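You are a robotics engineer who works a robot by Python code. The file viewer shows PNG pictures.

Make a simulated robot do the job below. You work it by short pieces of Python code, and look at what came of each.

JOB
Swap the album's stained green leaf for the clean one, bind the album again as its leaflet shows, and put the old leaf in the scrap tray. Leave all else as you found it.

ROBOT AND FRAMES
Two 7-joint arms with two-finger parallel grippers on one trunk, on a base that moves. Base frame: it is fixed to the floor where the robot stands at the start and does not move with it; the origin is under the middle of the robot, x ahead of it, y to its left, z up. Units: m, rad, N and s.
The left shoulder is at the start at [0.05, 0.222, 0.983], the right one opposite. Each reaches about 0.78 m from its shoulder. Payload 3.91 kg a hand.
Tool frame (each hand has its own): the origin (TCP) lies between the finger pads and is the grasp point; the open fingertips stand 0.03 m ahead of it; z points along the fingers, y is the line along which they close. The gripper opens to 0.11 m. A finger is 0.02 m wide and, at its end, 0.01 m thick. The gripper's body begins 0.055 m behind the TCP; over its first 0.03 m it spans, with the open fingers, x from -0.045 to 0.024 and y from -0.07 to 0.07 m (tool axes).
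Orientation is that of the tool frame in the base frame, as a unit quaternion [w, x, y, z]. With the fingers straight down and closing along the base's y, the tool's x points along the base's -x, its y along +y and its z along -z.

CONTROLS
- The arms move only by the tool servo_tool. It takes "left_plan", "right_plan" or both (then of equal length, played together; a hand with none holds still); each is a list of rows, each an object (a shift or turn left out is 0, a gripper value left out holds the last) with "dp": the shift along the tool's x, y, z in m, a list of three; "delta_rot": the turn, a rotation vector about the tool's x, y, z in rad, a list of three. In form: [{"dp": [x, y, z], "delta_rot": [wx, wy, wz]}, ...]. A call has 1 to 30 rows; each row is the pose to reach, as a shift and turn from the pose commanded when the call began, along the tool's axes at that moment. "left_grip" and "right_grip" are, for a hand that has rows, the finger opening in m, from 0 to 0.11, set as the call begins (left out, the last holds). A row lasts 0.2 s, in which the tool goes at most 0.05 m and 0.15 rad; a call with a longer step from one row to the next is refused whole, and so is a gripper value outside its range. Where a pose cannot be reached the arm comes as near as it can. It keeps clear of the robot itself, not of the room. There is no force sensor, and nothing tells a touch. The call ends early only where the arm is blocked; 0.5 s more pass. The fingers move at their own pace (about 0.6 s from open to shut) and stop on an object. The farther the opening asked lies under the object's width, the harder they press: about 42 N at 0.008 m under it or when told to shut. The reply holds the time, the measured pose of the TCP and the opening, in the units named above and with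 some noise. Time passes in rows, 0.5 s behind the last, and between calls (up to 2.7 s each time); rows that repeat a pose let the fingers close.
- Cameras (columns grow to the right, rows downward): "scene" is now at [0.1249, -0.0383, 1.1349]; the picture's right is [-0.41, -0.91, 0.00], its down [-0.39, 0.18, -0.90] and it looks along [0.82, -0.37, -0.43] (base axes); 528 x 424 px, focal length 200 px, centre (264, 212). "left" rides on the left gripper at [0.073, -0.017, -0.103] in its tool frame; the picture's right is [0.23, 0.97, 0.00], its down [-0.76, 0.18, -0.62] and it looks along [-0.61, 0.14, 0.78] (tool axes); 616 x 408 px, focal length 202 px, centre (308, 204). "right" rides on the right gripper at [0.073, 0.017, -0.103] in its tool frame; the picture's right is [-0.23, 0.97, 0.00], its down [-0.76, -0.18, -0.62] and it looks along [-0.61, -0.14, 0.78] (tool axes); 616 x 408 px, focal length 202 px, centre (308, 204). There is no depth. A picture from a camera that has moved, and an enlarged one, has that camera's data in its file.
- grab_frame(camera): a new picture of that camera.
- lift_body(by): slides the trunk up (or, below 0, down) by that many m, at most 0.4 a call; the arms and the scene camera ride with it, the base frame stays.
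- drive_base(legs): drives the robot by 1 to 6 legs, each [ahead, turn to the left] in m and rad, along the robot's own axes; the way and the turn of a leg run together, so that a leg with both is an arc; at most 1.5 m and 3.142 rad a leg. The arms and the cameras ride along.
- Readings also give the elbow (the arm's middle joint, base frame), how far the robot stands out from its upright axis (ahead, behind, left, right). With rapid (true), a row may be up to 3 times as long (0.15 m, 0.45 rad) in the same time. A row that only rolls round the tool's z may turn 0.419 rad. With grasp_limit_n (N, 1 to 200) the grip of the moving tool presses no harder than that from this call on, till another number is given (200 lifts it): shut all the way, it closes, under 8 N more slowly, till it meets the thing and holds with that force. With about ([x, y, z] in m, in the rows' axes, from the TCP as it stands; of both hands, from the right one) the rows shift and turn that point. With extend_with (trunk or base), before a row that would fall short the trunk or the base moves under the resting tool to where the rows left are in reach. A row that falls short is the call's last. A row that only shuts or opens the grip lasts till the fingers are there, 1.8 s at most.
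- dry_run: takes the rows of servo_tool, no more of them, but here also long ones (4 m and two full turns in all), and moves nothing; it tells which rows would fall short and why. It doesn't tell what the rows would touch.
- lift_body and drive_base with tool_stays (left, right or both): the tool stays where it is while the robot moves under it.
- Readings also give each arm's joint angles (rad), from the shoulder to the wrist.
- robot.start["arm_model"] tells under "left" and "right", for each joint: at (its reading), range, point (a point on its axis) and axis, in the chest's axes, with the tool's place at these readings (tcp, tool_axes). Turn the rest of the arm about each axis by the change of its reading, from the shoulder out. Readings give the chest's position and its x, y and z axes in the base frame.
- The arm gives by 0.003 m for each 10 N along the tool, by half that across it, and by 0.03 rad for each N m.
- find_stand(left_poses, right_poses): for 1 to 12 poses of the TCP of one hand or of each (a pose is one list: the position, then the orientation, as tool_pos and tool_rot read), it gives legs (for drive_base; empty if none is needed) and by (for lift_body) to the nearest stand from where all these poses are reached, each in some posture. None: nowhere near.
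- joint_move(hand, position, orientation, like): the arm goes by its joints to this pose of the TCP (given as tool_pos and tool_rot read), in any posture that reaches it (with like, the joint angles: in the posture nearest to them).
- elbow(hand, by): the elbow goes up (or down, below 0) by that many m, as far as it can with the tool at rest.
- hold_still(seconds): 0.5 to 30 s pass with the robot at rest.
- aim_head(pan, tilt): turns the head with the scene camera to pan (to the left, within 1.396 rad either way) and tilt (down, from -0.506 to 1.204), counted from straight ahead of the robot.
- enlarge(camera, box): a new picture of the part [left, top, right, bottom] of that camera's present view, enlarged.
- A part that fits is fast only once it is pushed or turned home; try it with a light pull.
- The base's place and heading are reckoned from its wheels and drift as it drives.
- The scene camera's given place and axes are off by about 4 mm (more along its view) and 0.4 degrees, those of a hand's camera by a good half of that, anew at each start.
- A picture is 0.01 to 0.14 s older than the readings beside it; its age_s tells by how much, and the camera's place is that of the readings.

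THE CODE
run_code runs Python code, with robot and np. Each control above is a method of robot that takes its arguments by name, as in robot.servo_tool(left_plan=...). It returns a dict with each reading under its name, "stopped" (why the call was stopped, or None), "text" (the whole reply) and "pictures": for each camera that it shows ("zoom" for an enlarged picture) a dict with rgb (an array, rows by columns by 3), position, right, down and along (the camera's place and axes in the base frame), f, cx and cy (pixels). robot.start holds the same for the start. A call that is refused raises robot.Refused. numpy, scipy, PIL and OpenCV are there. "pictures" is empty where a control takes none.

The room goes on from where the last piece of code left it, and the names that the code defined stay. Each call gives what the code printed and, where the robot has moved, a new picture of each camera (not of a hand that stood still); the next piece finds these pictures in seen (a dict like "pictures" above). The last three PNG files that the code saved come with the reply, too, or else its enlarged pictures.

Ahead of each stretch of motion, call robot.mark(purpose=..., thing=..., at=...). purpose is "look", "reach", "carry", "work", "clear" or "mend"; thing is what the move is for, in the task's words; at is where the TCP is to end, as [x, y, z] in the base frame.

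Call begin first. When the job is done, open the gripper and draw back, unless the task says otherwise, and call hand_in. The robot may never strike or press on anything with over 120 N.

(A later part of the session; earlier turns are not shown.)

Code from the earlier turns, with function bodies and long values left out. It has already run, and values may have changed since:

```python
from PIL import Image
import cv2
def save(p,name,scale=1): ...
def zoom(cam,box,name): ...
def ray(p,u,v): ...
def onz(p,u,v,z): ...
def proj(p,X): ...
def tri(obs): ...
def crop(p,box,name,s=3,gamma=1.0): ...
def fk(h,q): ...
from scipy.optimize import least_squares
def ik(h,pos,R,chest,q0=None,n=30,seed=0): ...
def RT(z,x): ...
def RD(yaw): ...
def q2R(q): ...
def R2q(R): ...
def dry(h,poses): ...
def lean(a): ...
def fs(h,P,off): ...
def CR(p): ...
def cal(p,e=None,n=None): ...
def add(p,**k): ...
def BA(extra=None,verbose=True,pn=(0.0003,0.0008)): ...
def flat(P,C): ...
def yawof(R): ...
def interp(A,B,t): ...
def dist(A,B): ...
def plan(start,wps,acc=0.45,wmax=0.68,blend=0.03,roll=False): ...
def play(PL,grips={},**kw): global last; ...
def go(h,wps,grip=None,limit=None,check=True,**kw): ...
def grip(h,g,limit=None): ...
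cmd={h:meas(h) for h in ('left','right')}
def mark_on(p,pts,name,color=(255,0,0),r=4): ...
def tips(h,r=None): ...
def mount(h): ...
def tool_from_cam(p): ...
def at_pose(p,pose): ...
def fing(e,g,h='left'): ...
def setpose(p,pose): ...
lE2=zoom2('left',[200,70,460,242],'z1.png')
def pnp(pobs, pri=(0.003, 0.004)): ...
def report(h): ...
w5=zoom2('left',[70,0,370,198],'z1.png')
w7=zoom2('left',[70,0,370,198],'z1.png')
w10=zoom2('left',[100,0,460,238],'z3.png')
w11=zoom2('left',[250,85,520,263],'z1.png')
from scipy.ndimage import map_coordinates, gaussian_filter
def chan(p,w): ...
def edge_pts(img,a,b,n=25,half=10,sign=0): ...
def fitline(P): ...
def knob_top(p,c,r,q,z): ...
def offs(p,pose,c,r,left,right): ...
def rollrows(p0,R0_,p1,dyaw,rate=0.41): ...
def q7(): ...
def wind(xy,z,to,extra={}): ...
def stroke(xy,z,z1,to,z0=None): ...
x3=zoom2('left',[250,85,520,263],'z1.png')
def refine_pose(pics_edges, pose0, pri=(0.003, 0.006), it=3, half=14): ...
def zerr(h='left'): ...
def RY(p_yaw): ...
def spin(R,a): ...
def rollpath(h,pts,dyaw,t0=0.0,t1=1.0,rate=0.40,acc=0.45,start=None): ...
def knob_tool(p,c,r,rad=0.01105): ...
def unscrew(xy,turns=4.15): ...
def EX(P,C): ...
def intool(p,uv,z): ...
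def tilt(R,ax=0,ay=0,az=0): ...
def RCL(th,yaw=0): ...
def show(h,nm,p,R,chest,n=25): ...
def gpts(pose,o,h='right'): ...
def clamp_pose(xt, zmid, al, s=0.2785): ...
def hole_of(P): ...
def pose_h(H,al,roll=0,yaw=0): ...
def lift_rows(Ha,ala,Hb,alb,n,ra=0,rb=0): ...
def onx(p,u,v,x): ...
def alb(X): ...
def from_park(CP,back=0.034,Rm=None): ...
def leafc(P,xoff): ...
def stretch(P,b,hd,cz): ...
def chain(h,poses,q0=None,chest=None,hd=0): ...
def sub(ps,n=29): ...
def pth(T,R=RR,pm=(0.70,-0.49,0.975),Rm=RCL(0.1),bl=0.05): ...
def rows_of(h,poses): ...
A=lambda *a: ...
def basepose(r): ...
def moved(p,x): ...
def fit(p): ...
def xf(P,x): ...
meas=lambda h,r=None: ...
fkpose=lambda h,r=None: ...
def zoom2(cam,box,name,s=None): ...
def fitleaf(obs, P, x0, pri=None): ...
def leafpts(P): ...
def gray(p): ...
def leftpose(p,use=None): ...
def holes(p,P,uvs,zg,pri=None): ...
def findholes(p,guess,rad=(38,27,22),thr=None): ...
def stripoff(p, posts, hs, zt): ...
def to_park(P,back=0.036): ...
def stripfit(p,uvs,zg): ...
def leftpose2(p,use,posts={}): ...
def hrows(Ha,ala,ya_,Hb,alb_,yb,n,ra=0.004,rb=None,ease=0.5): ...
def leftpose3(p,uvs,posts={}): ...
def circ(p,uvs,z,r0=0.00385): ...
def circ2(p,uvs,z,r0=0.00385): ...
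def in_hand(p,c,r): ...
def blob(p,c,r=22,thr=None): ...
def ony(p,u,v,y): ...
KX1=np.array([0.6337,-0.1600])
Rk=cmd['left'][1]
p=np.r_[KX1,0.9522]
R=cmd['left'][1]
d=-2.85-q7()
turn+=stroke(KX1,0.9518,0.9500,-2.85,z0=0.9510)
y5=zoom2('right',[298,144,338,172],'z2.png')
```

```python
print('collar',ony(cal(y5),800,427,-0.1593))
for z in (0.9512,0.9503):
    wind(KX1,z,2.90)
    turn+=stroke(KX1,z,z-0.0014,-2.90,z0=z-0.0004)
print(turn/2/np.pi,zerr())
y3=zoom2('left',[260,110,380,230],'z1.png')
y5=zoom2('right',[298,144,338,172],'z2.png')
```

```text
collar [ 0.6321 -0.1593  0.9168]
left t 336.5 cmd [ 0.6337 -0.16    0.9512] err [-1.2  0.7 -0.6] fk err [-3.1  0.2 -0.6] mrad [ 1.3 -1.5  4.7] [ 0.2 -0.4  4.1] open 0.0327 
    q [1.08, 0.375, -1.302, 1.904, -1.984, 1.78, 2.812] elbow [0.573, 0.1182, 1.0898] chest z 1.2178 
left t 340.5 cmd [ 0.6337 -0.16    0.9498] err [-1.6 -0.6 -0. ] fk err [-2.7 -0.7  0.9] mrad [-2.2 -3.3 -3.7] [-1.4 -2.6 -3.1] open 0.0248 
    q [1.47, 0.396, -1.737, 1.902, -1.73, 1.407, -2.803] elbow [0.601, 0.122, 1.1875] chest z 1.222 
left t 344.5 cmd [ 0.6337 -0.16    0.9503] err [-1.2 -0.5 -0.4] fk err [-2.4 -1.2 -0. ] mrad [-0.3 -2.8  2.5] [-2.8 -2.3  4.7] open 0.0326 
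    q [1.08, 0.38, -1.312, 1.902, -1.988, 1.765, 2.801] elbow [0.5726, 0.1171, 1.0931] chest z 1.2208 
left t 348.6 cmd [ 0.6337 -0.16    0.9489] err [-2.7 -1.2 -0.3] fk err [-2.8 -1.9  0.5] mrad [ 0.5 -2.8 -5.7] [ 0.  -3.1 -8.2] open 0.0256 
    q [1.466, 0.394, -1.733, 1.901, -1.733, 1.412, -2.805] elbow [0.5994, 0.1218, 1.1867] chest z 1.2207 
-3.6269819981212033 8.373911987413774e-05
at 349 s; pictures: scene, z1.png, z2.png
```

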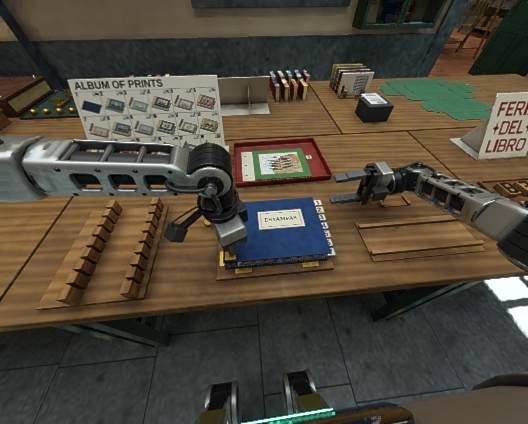

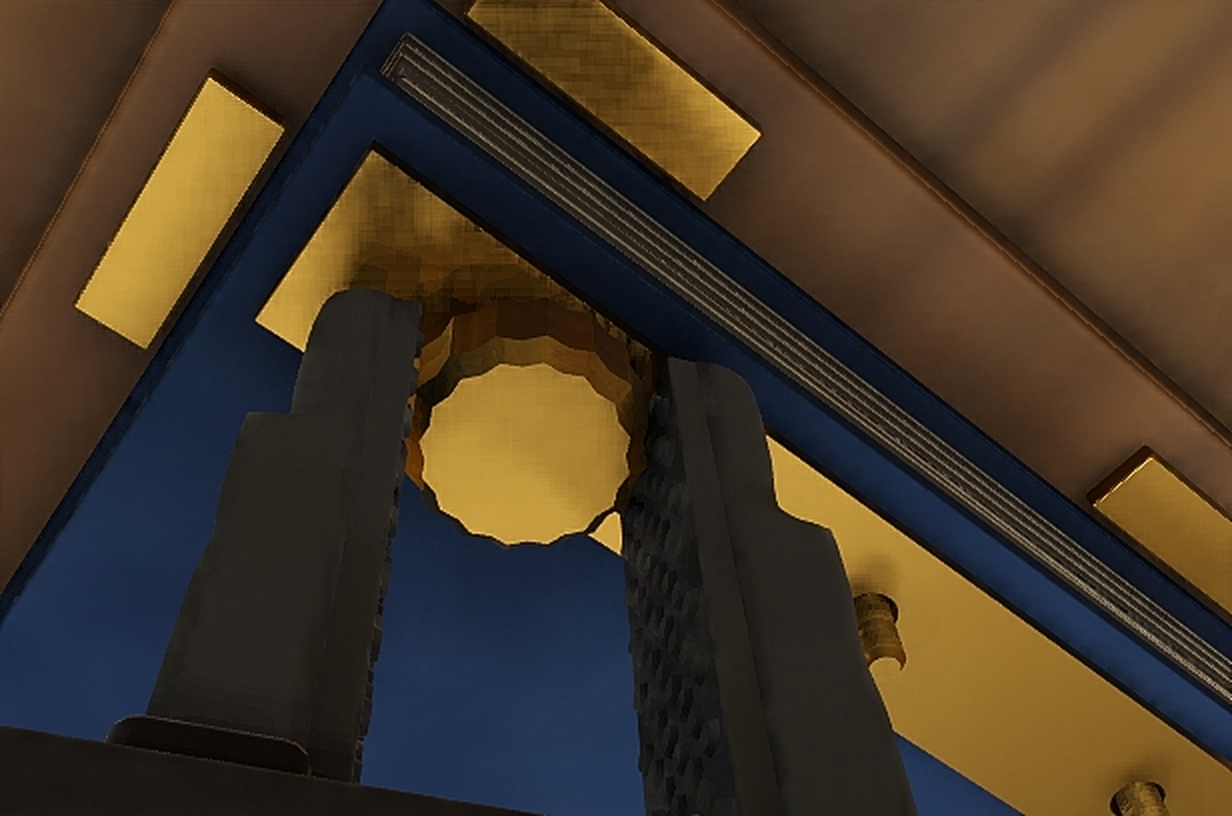

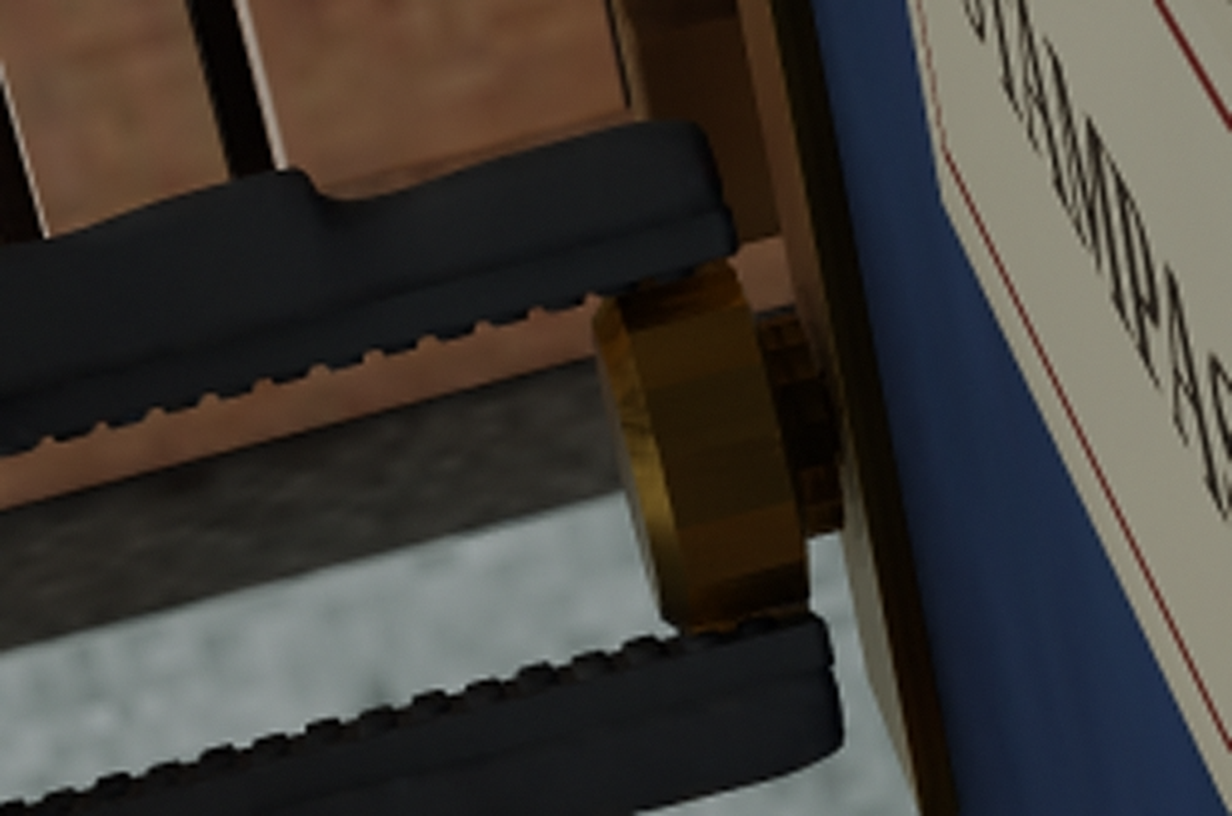

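```python
print('collar',ony(cal(y5),821,423,-0.1593))
z=0.9494
wind(KX1,z,2.90)
turn+=stroke(KX1,z,z-0.0014,-2.90,z0=z-0.0004)
print(turn/2/np.pi,zerr())
y3=zoom2('left',[260,110,380,230],'z1.png')
y5=zoom2('right',[298,144,338,172],'z2.png')
```

```text
collar [ 0.6319 -0.1593  0.9152]
left t 352.6 cmd [ 0.6337 -0.16    0.9494] err [-2.3 -1.5 -0.6] fk err [-1.7 -0.8 -0.9] mrad [3.1 2.5 1.3] [3.7 4.5 0.8] open 0.0324 
    q [1.08, 0.374, -1.312, 1.894, -1.984, 1.772, 2.8] elbow [0.571, 0.1141, 1.0922] chest z 1.2195 
left t 356.7 cmd [ 0.6337 -0.16    0.948 ] err [-1.6  0.6  0.2] fk err [-1.9  0.  -1.6] mrad [-0.6 -4.4  2.1] [-0.5 -5.5  3.4] open 0.0257 
    q [1.471, 0.394, -1.751, 1.901, -1.737, 1.395, -2.786] elbow [0.5977, 0.1247, 1.1908] chest z 1.2215 
-4.534165173745007 -0.0007114524053707938
at 357 s; pictures: scene, z1.png, z2.png
```

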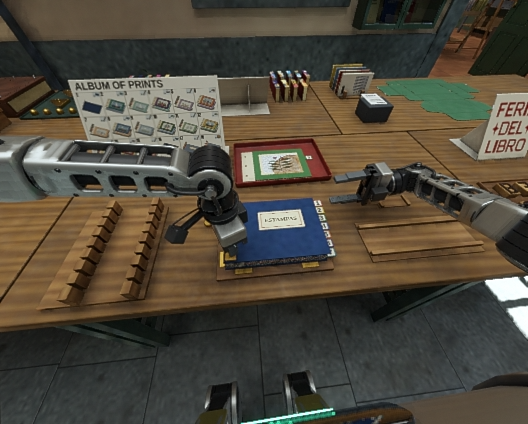

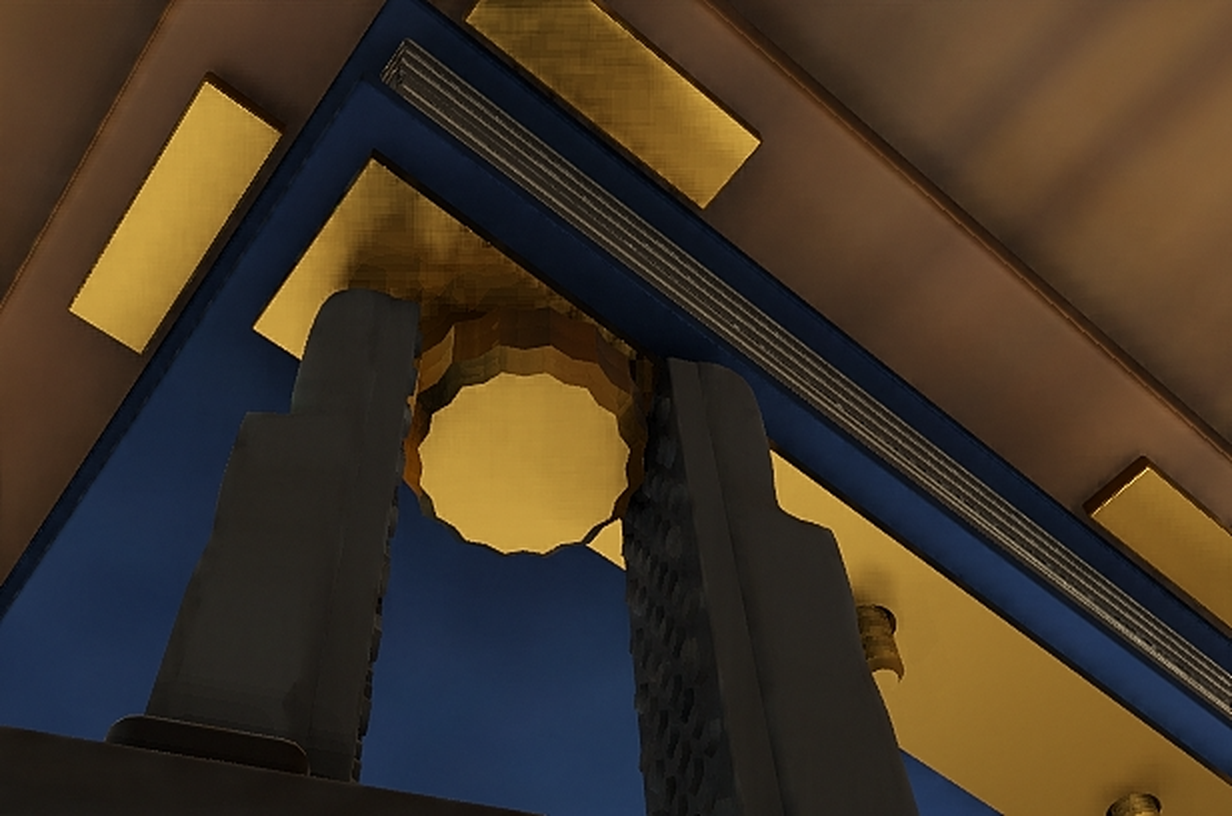

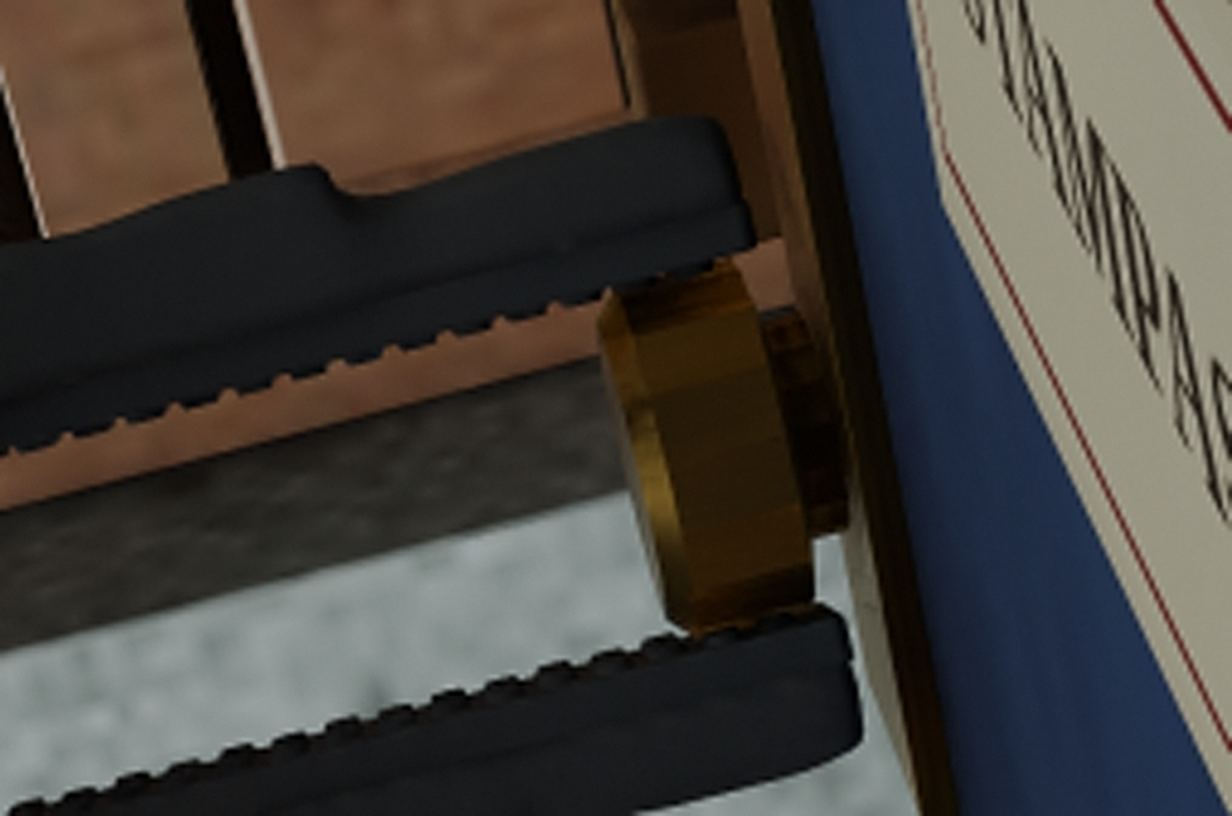

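```python
def stackz(cam,box,n=6):
    ps=[zoom2(cam,box,'tmp.png') for _ in range(n)]
    p=dict(ps[0]); p['rgb']=np.mean([q['rgb'].astype(float) for q in ps],0); return p
def show(p,name,gam=0.55,gain=1.3,pts=()):
    im=np.clip(255*gain*(p['rgb']/255.)**gam,0,255).astype(np.uint8).copy(); q=cal(p)
    for X in pts:
        u,v=proj(q,X); cv2.circle(im,(int(round(u)),int(round(v))),3,(255,0,0),-1)
    Image.fromarray(im).save(name)
s1=stackz('right',[312,151,332,165])
import os; os.remove('tmp.png')
show(s1,'z1.png')
show(s1,'z2.png',pts=[(0.632+dx,-0.1593,z) for dx in (-0.0085,0.0085) for z in (0.9134,0.9144,0.9154,0.9283)])
print(s1['position'],ony(cal(y5),826,419,-0.1593),ony(cal(y5),632,467,-0.1593))
```

```text
[ 0.8241 -0.5735  0.9446] [ 0.6322 -0.1593  0.9148] [ 0.6324 -0.1593  0.9298]
at 357 s; pictures: z1.png, z2.png
```

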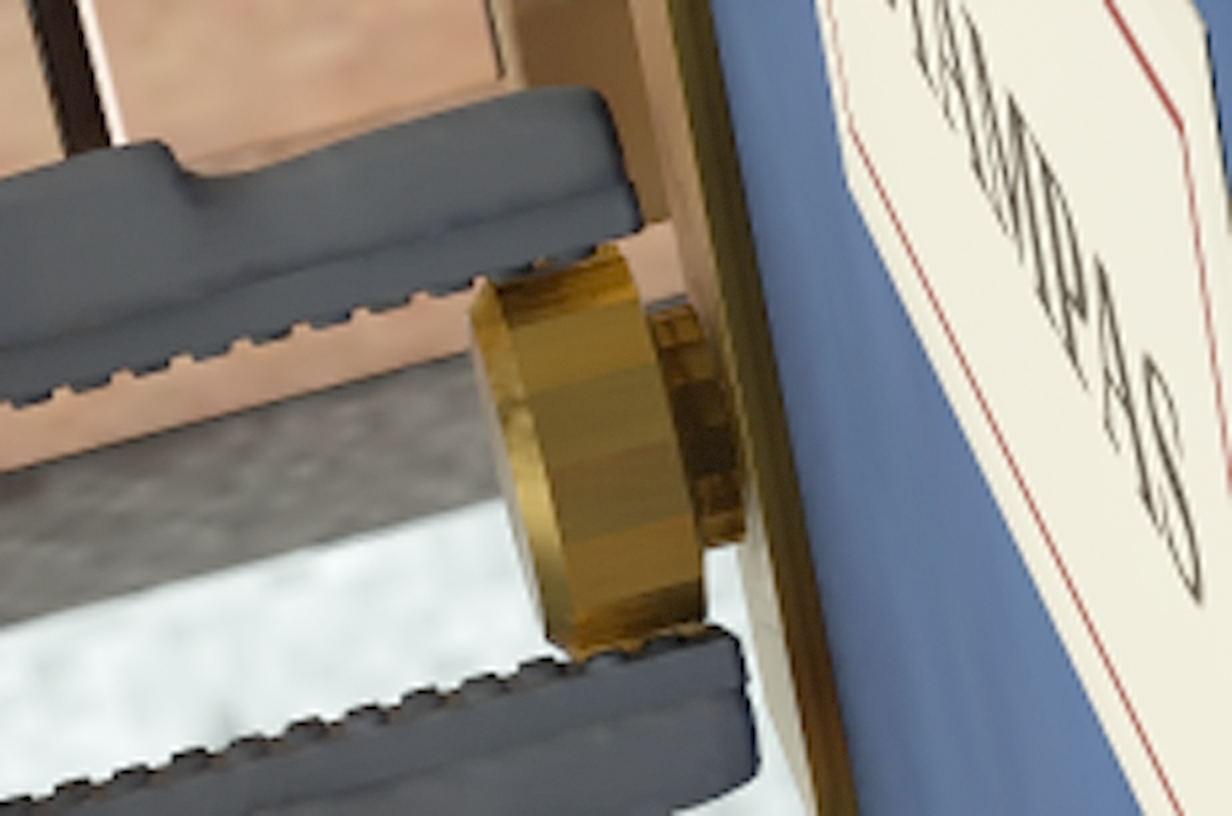

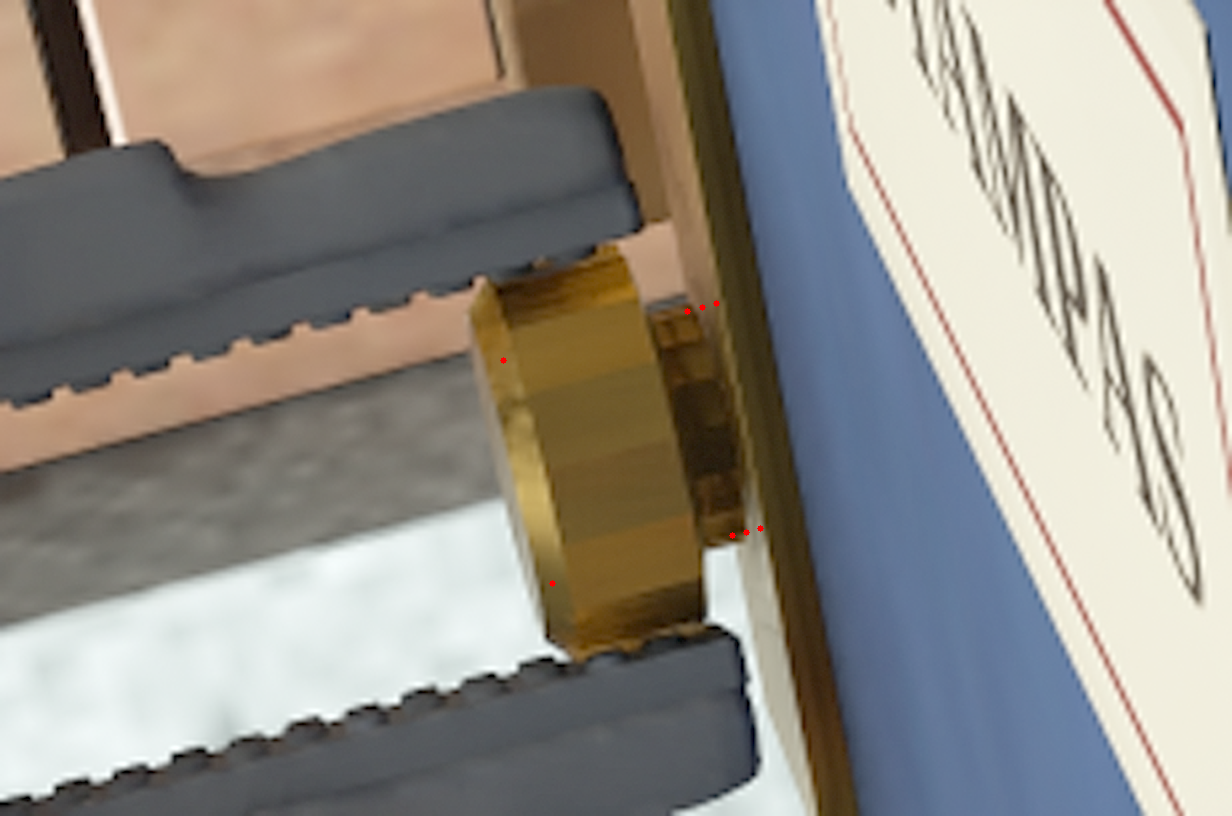

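```python
L=[]
for k,v in list(globals().items()):
    if isinstance(v,dict) and 'rgb' in v and 'position' in v:
        u=proj(v,(0.688,-0.16,0.92)); d=np.array((0.688,-0.16,0.92))-np.array(v['position'])
        L.append((k,v.get('cam'),np.round(v['position'],3),round(float(np.degrees(np.arcsin(-d[2]/np.linalg.norm(d)))),0),round(float(v['f']/np.linalg.norm(d)/1000),1),np.round(u)))
for l in L: print(*l)
import glob; print(sorted(glob.glob('*.png'))[:80])
```

```text
z1 None [ 0.125 -0.038  1.135] 20.0 2.5 [-234.  198.]
z2 None [ 0.125 -0.038  1.135] 20.0 1.4 [-357.  261.]
z3 None [0.391 0.019 1.191] 38.0 1.4 [-138.  270.]
S0 None [ 0.125 -0.038  1.135] 20.0 0.3 [224. 196.]
L0 left [0.391 0.019 1.191] 38.0 0.5 [174. 218.]
R0 right [ 0.244 -0.323  1.156] 27.0 0.4 [430. 280.]
S1 None [ 0.127 -0.009  1.335] 36.0 0.3 [291. 208.]
L1 left [0.39  0.017 1.411] 55.0 0.3 [218. 162.]
R1 right [ 0.244 -0.322  1.375] 44.0 0.3 [395. 212.]
s1a None [ 0.127 -0.009  1.335] 36.0 4.2 [1734. 1430.]
s1b None [ 0.127 -0.009  1.335] 36.0 4.2 [246. 713.]
s1c None [0.39  0.017 1.411] 55.0 2.4 [-195.  372.]
S2 None [ 0.1   -0.006  1.297] 32.0 0.3 [296.  78.]
u0 None [ 0.125 -0.038  1.135] 20.0 1.0 [672. -12.]
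u2 None [ 0.1   -0.006  1.297] 32.0 0.8 [889. -65.]
fa left [0.39  0.017 1.411] 55.0 2.7 [724. 306.]
fb left [0.39  0.017 1.411] 55.0 2.7 [-949.   20.]
fc None [ 0.1   -0.006  1.297] 32.0 1.6 [976. 460.]
off right [ 0.801 -0.562  0.935] 2.0 3.9 [411. 334.]
S3 None [ 0.386 -0.205  1.316] 52.0 0.4 [231. 223.]
L3 left [ 0.66  -0.18   1.411] 86.0 0.4 [315.  64.]
R3 right [ 0.512 -0.519  1.376] 49.0 0.3 [500.  98.]
sA scene [ 0.386 -0.205  1.316] 52.0 4.9 [230. 496.]
lA left [ 0.662 -0.179  1.412] 86.0 2.8 [952. 421.]
rA right [ 0.513 -0.52   1.375] 49.0 1.9 [856. 419.]
_ None [ 0.386 -0.205  1.316] 52.0 6.0 [ 993. 1548.]
sB scene [ 0.386 -0.205  1.316] 52.0 4.2 [-1258.   557.]
sC scene [ 0.386 -0.205  1.316] 52.0 6.4 [646. 517.]
lB left [ 0.586 -0.099  1.098] 56.0 5.8 [748. 568.]
lC left [ 0.586 -0.099  1.098] 56.0 11.3 [1154.  809.]
sD scene [ 0.386 -0.205  1.316] 52.0 7.2 [735. 493.]
q right [ 0.826 -0.572  0.948] 4.0 3.8 [598. 443.]
lD left [ 0.59  -0.097  1.052] 49.0 13.8 [1276.  967.]
lE left [ 0.59  -0.097  1.052] 49.0 5.5 [766. 644.]
lD2 left [ 0.59  -0.097  1.052] 49.0 13.8 [1276.  967.]
lE2 left [ 0.59  -0.097  1.052] 49.0 5.5 [766. 644.]
pp left [ 0.589 -0.098  1.05 ] 48.0 5.5 [779. 650.]
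w0 left [ 0.59  -0.097  1.051] 48.0 13.8 [1280.  980.]
w1 left [ 0.568 -0.197  1.051] 46.0 13.3 [ 240. 1134.]
w2 scene [ 0.386 -0.205  1.31 ] 52.0 7.2 [729. 469.]
w1b left [ 0.568 -0.197  1.051] 46.0 7.2 [ 293. 1164.]
w3 left [ 0.666 -0.226  1.054] 62.0 6.4 [162. 317.]
w4 scene [ 0.387 -0.205  1.311] 52.0 7.2 [730. 206.]
w5 left [ 0.666 -0.226  1.058] 63.0 5.4 [682. 553.]
w6 left [ 0.666 -0.226  1.054] 62.0 16.0 [-248.  143.]
rB right [ 0.513 -0.52   1.375] 49.0 4.0 [373. 921.]
w7 left [ 0.666 -0.226  1.052] 62.0 5.6 [671. 567.]
w8 left [ 0.666 -0.226  1.052] 62.0 16.2 [-258.  156.]
w9 left [ 0.638 -0.084  1.053] 56.0 15.1 [1539.  508.]
w10 left [ 0.638 -0.084  1.053] 56.0 4.3 [971. 573.]
w11 left [ 0.638 -0.084  1.053] 56.0 5.7 [610. 378.]
fR0 right [ 0.513 -0.52   1.375] 49.0 3.0 [3152. -481.]
fR1 right [ 0.513 -0.52   1.375] 49.0 3.0 [1293. -255.]
rC right [ 0.704 -0.342  1.142] 51.0 2.7 [585. 384.]
x2 left [ 0.635 -0.085  1.093] 62.0 12.3 [1382.  570.]
x3 left [ 0.634 -0.084  1.056] 56.0 5.6 [604. 384.]
x4 scene [ 0.386 -0.205  1.337] 54.0 6.9 [755. 313.]
y1 left [ 0.717 -0.166  1.021] 74.0 13.1 [1036. -156.]
y2 left [ 0.717 -0.166  1.   ] 70.0 16.1 [1076. -233.]
y3 left [ 0.59  -0.099  1.051] 49.0 7.9 [893. 652.]
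y4 right [ 0.824 -0.573  0.945] 3.0 3.8 [581. 436.]
y5 right [ 0.824 -0.573  0.945] 3.0 13.5 [ 549. -309.]
q5 left [ 0.752 -0.203  1.061] 61.0 6.5 [644. 761.]
q4 left [ 0.65  -0.228  1.072] 63.0 5.6 [504. 436.]
q4b left [ 0.67  -0.176  1.073] 81.0 6.2 [603. 208.]
y6 scene [ 0.385 -0.206  1.336] 54.0 12.3 [852.  64.]
y7 left [ 0.615 -0.176  1.058] 61.0 6.9 [1654.  474.]
y8 right [ 0.736 -0.402  1.122] 39.0 5.6 [582. 310.]
REF_strip left [ 0.615 -0.176  1.062] 62.0 4.8 [534. 550.]
t1a right [ 0.772 -0.333  1.037] 31.0 10.8 [1562597. 2355186.]
t1b right [ 0.772 -0.333  1.037] 31.0 3.5 [503460. 758409.]
side left [ 0.707 -0.062  0.991] 35.0 8.4 [-1473. -1579.]
ob1 left [ 0.627 -0.128  1.098] 69.0 4.8 [483. 467.]
sc1 scene [ 0.386 -0.205  1.333] 54.0 4.4 [302. 530.]
t1c right [ 0.772 -0.333  1.036] 31.0 3.5 [170753. 257508.]
t1d right [ 0.772 -0.333  1.042] 33.0 3.4 [-22568. -35223.]
ob2 left [ 0.627 -0.128  1.098] 69.0 4.8 [483. 467.]
sc2 scene [ 0.386 -0.205  1.333] 54.0 3.3 [-913.  480.]
t1e right [ 0.772 -0.334  1.048] 34.0 3.4 [ -8188. -13441.]
c1 right [ 0.824 -0.562  0.933] 2.0 2.9 [676. 290.]
c2 right [ 0.825 -0.53   0.929] 1.0 6.1 [238. 398.]
c3 right [ 0.825 -0.532  0.924] 1.0 2.6 [608. 407.]
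pk1 right [ 0.381 -0.833  0.877] -3.0 1.2 [ 696. 1209.]
ob3 left [ 0.627 -0.128  1.098] 69.0 4.8 [483. 467.]
pk2 right [ 0.381 -0.833  0.877] -3.0 3.3 [ 692. 3049.]
pk3 right [ 0.381 -0.833  0.862] -5.0 1.7 [ 683. 1510.]
pk4 right [ 0.381 -0.833  0.862] -5.0 1.7 [ 683. 1510.]
sp1 left [ 0.627 -0.128  1.098] 69.0 8.6 [692. 183.]
REF_sp13 left [ 0.615 -0.176  1.062] 62.0 4.8 [648. 550.]
s1 right [ 0.824 -0.573  0.945] 3.0 14.8 [ 414. -379.]
r1 right [ 0.824 -0.573  0.945] 3.0 3.8 [581. 436.]
REF_sp13park left [ 0.707 -0.016  0.992] 27.0 4.7 [-3343. -1723.]
ra right [ 0.374 -0.796  0.871] -4.0 1.8 [ 687. 1461.]
yB0 left [ 0.627 -0.128  1.098] 69.0 4.8 [483. 467.]
sB0 scene [ 0.386 -0.205  1.33 ] 53.0 2.9 [430. 793.]
yk left [ 0.627 -0.128  1.098] 69.0 8.6 [-1707.   999.]
sk scene [ 0.386 -0.205  1.33 ] 53.0 3.6 [2158.  179.]
sk2 scene [ 0.386 -0.205  1.33 ] 53.0 7.7 [2803. -336.]
ql left [ 0.624 -0.127  1.101] 68.0 8.5 [-1709.  1009.]
qs scene [ 0.396 -0.207  1.321] 54.0 7.9 [2774. -324.]
q2 scene [ 0.396 -0.207  1.321] 54.0 3.7 [2144.  184.]
yB2 left [ 0.627 -0.128  1.098] 69.0 4.8 [483. 467.]
sB2 scene [ 0.386 -0.206  1.33 ] 53.0 2.9 [433. 792.]
r2 right [ 0.599 -0.148  1.054] 56.0 17.0 [5750. 5213.]
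r3 right [ 0.599 -0.148  1.054] 56.0 17.0 [5886. 6301.]
qB2 left [ 0.623 -0.126  1.102] 68.0 4.7 [480. 476.]
ya left [ 0.708 -0.015  0.993] 27.0 4.7 [-3421. -1821.]
h1 left [ 0.627 -0.128  1.098] 69.0 24.7 [ 590. 2201.]
h2 left [ 0.627 -0.128  1.098] 69.0 26.1 [834.  86.]
h3 scene [ 0.386 -0.206  1.337] 54.0 10.2 [ 580. -163.]
h4 right [ 0.825 -0.532  0.926] 1.0 5.2 [531. 574.]
h5 right [ 0.825 -0.532  0.921] 0.0 9.2 [894.  52.]
sP scene [ 0.386 -0.206  1.337] 54.0 3.8 [317. 609.]
['z1.png', 'z2.png', 'z3.png']
at 357 s; pictures: none, as the robot has not moved
```

```python
Image.fromarray(w11['rgb']).save('z1.png'); Image.fromarray(w10['rgb']).save('z2.png'); Image.fromarray(lE2['rgb']).save('z3.png')
```

```text
at 357 s; pictures: z1.png, z2.png, z3.png
```

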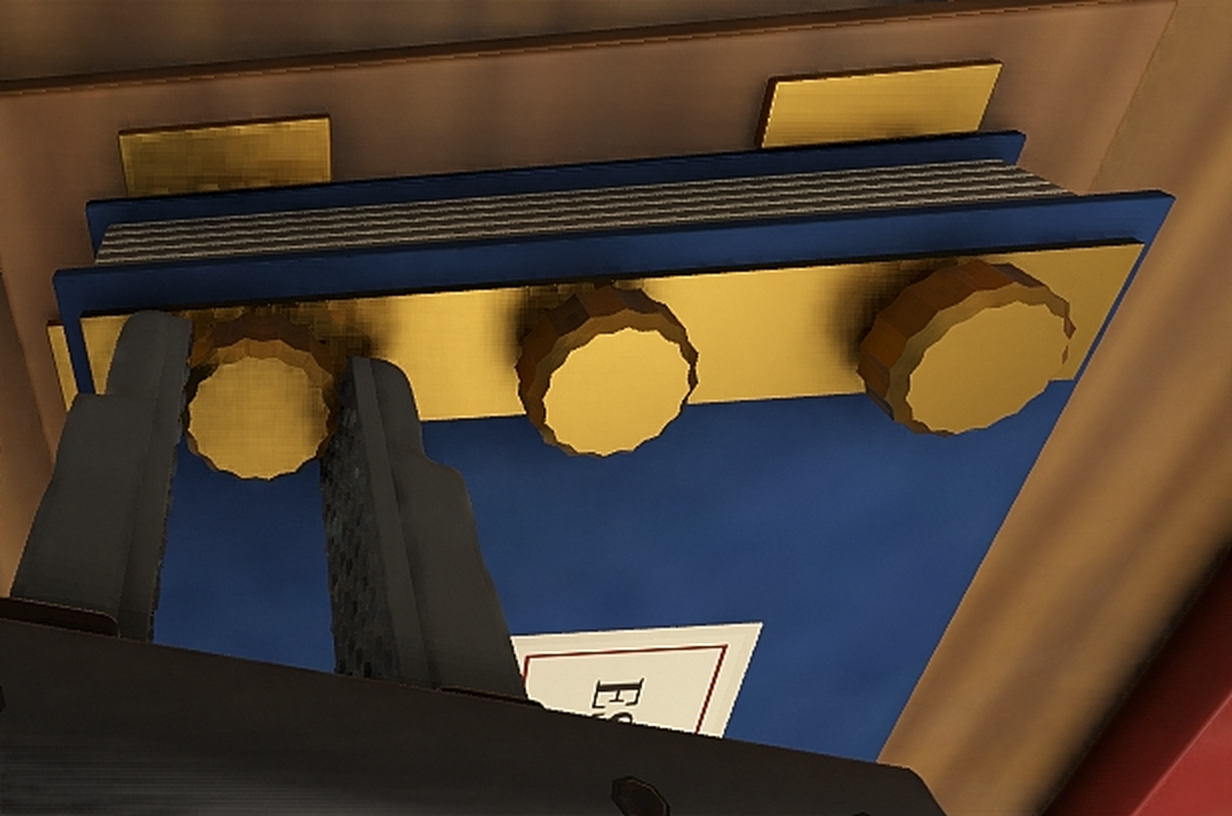

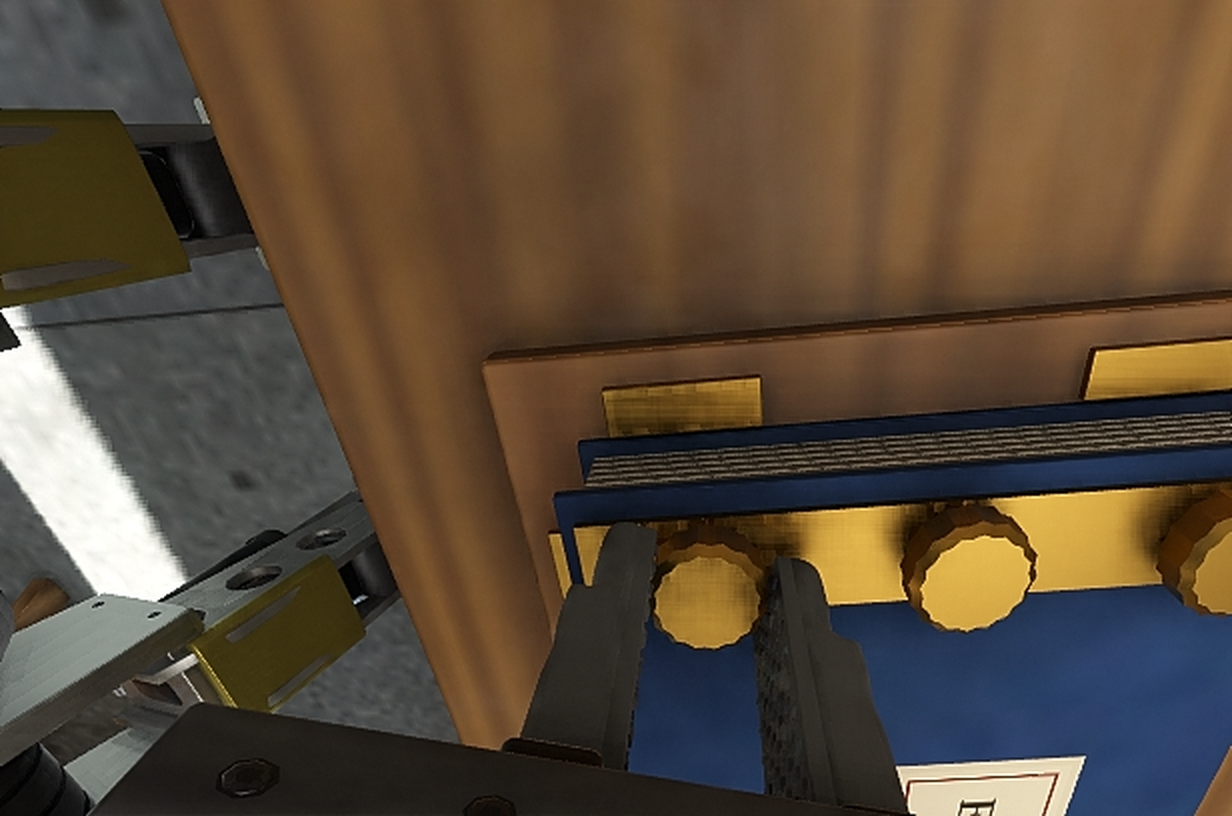

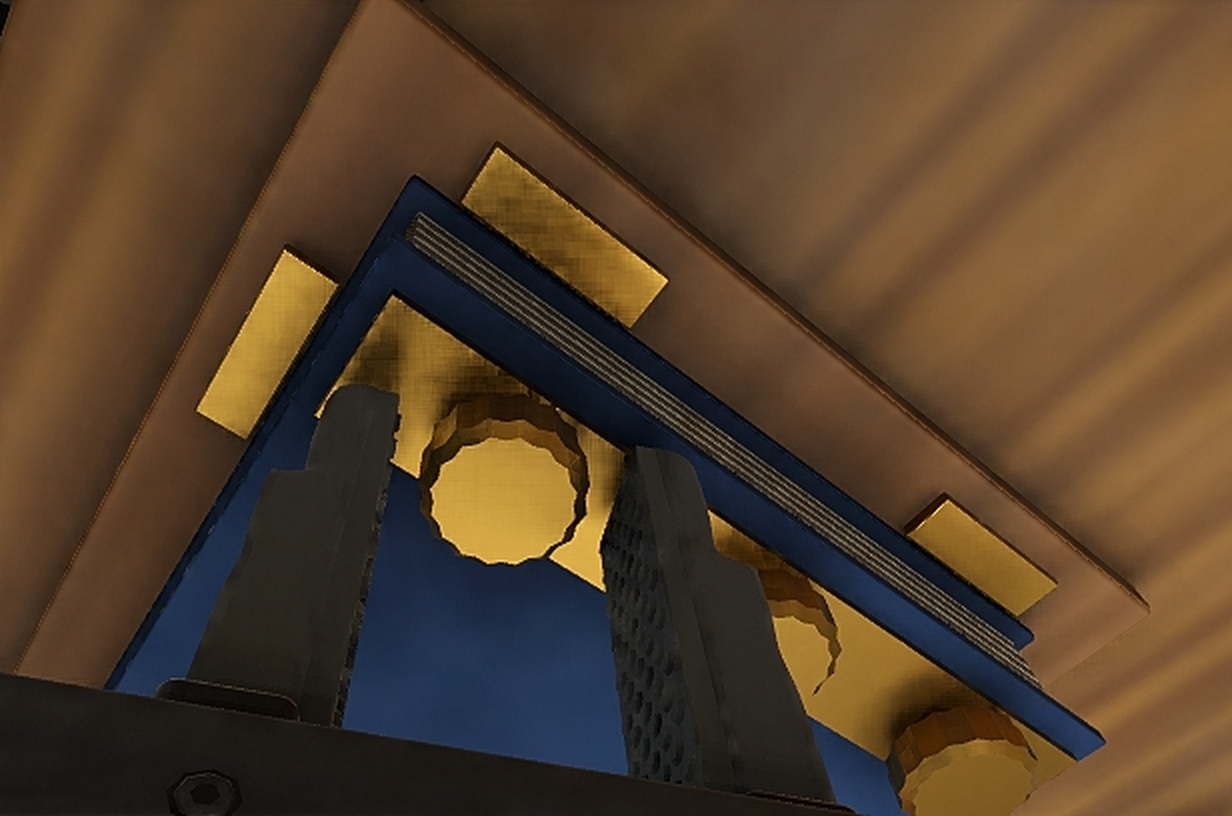

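```python
def knurl(p,c,r,z,n=16):
    """phase of the knurl on the knob's top outline, in base frame and relative to the hand"""
    q=cal(p); img=chan(p,[0.5,0.5,0]); pts=[]
    for a in np.linspace(0,2*np.pi,360,endpoint=False):
        d=np.array([np.cos(a)*r[0],np.sin(a)*r[1]]); s=np.linspace(0.88,1.10,120); prof=map_coordinates(img,(np.array(c)[None]+s[:,None]*d-0.5)[:,::-1].T,order=1)
        g=-np.gradient(prof); i=np.argmax(g>0.55*g.max()); j=i+np.argmax(g[i:i+12]); pts.append(onz(q,*(np.array(c)+s[j]*d),z)[:2])
    pts=np.array(pts); s=least_squares(lambda x:np.linalg.norm(pts-x[:2],axis=1)-x[2],np.r_[pts.mean(0),0.01],loss='soft_l1',f_scale=0.0002,x_scale=0.001)
    d=pts-s.x[:2]; an=np.arctan2(d[:,1],d[:,0]); e=np.clip(s.fun,-0.0004,0.0004)
    amp={k:np.mean(e*np.exp(1j*k*an)) for k in range(10,21)}; k=max(amp,key=lambda k:abs(amp[k]))
    R=cmd['left'][1]; yaw=np.arctan2(R[1,0],R[0,0]); ph=np.angle(amp[n])/n; per=2*np.pi/n
    return dict(best_n=k,amp=round(abs(amp[n])*1e3,3),world=round(np.degrees(ph%per),1),hand=round(np.degrees((ph-yaw)%per),1),c=s.x)
ya_=zoom2('left',[260,110,380,230],'z1.png'); print(knurl(ya_,(524,463),(104,90),0.9298))
p,R=cmd['left']
play({'left':rollrows(p,R,p,-0.15)},{}); turn-=0.15
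yb_=zoom2('left',[260,110,380,230],'z2.png'); print(knurl(yb_,(524,463),(104,90),0.9298))
```

```text
{'best_n': 16, 'amp': np.float64(0.131), 'world': np.float64(1.4), 'hand': np.float64(1.4), 'c': array([ 0.6339, -0.1605,  0.011 ])}
left t 357.4 cmd [ 0.6337 -0.16    0.948 ] err [-1.4 -1.7 -0.4] fk err [-1.9 -0.6 -1.5] mrad [ 3.1 -2.5  1.7] [ 2.  -3.8  1.9] open 0.0253 
    q [1.478, 0.389, -1.758, 1.897, -1.73, 1.391, -2.937] elbow [0.5995, 0.1225, 1.1943] chest z 1.2215 
{'best_n': 16, 'amp': np.float64(0.135), 'world': np.float64(1.4), 'hand': np.float64(10.0), 'c': array([ 0.6336, -0.1599,  0.011 ])}
at 357 s; pictures: scene, left, z1.png, z2.png
```

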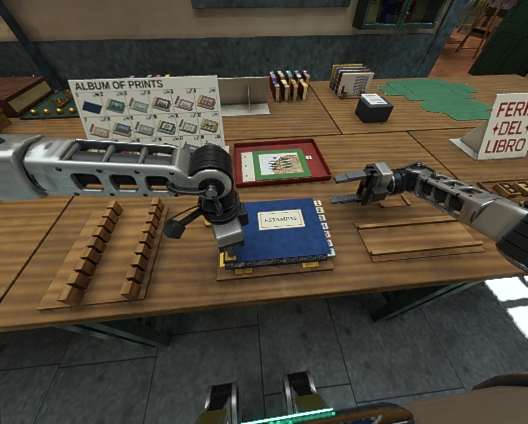

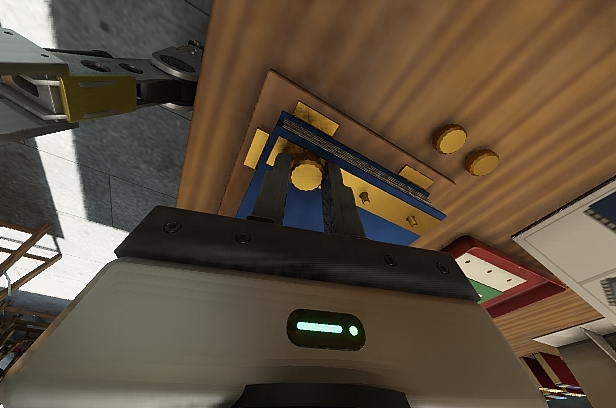

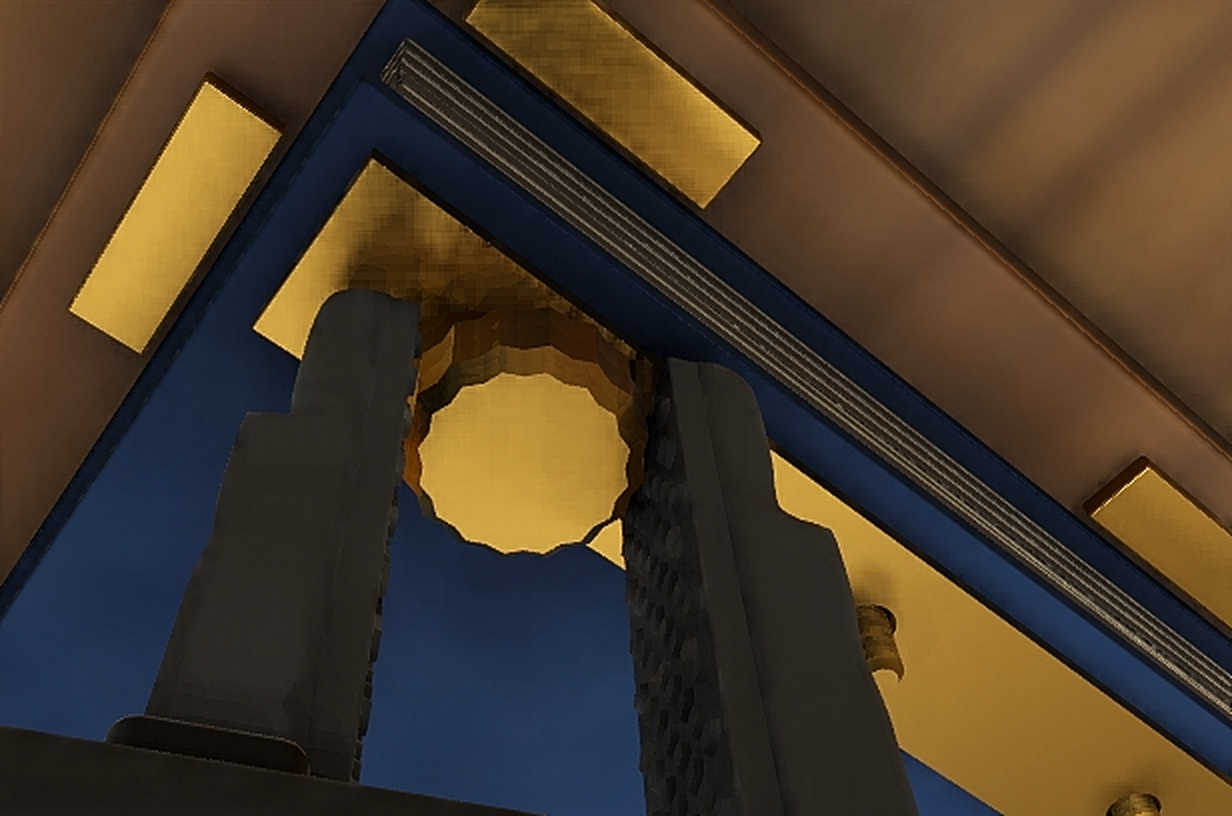

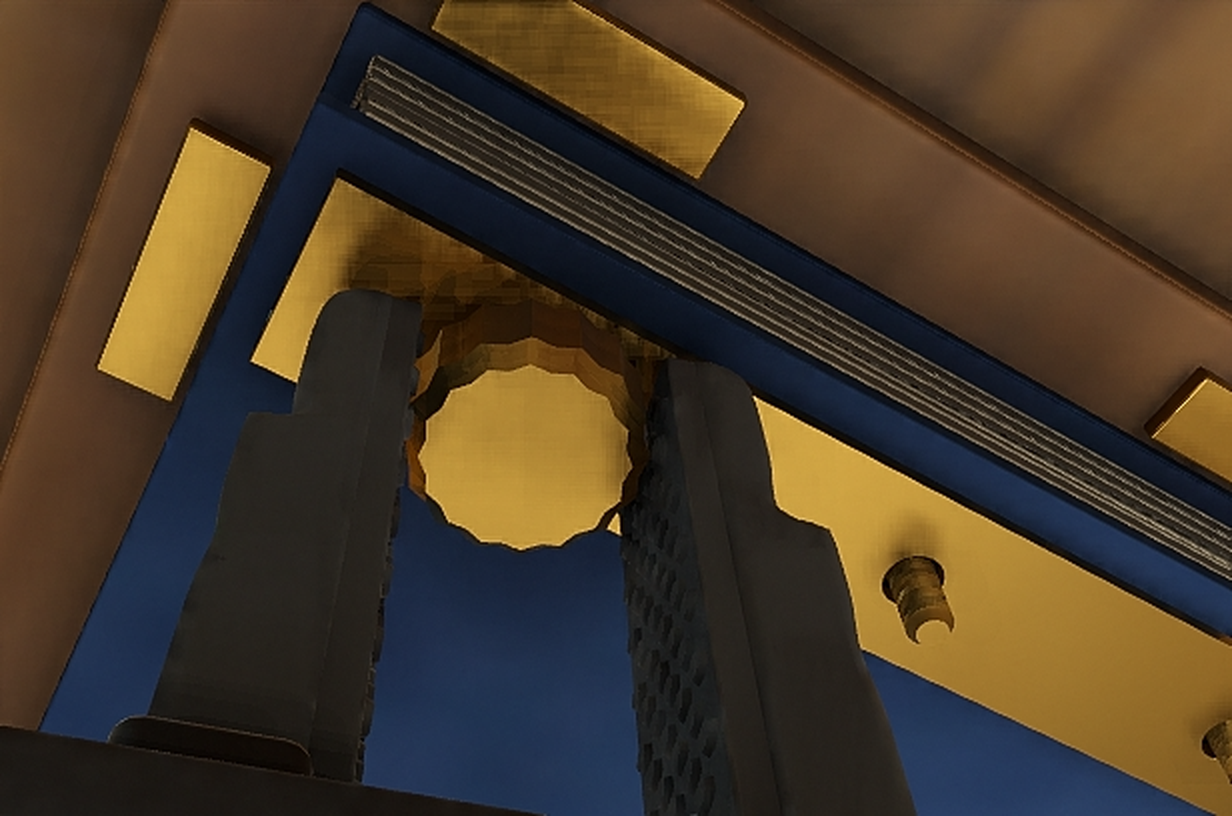

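```python
Image.fromarray(w7['rgb']).save('z1.png'); Image.fromarray(w5['rgb']).save('z2.png'); Image.fromarray(x3['rgb']).save('z3.png')
print(knurl(lE2,(503,501),(73,63),0.9283))
print(knurl(w11,(617,391),(72,63),0.9283))
```

```text
{'best_n': 16, 'amp': np.float64(0.126), 'world': np.float64(21.3), 'hand': np.float64(7.4), 'c': array([ 0.6324, -0.1591,  0.011 ])}
{'best_n': 16, 'amp': np.float64(0.101), 'world': np.float64(22.0), 'hand': np.float64(8.1), 'c': array([ 0.6888, -0.1597,  0.0111])}
at 357 s; pictures: z1.png, z2.png, z3.png
```

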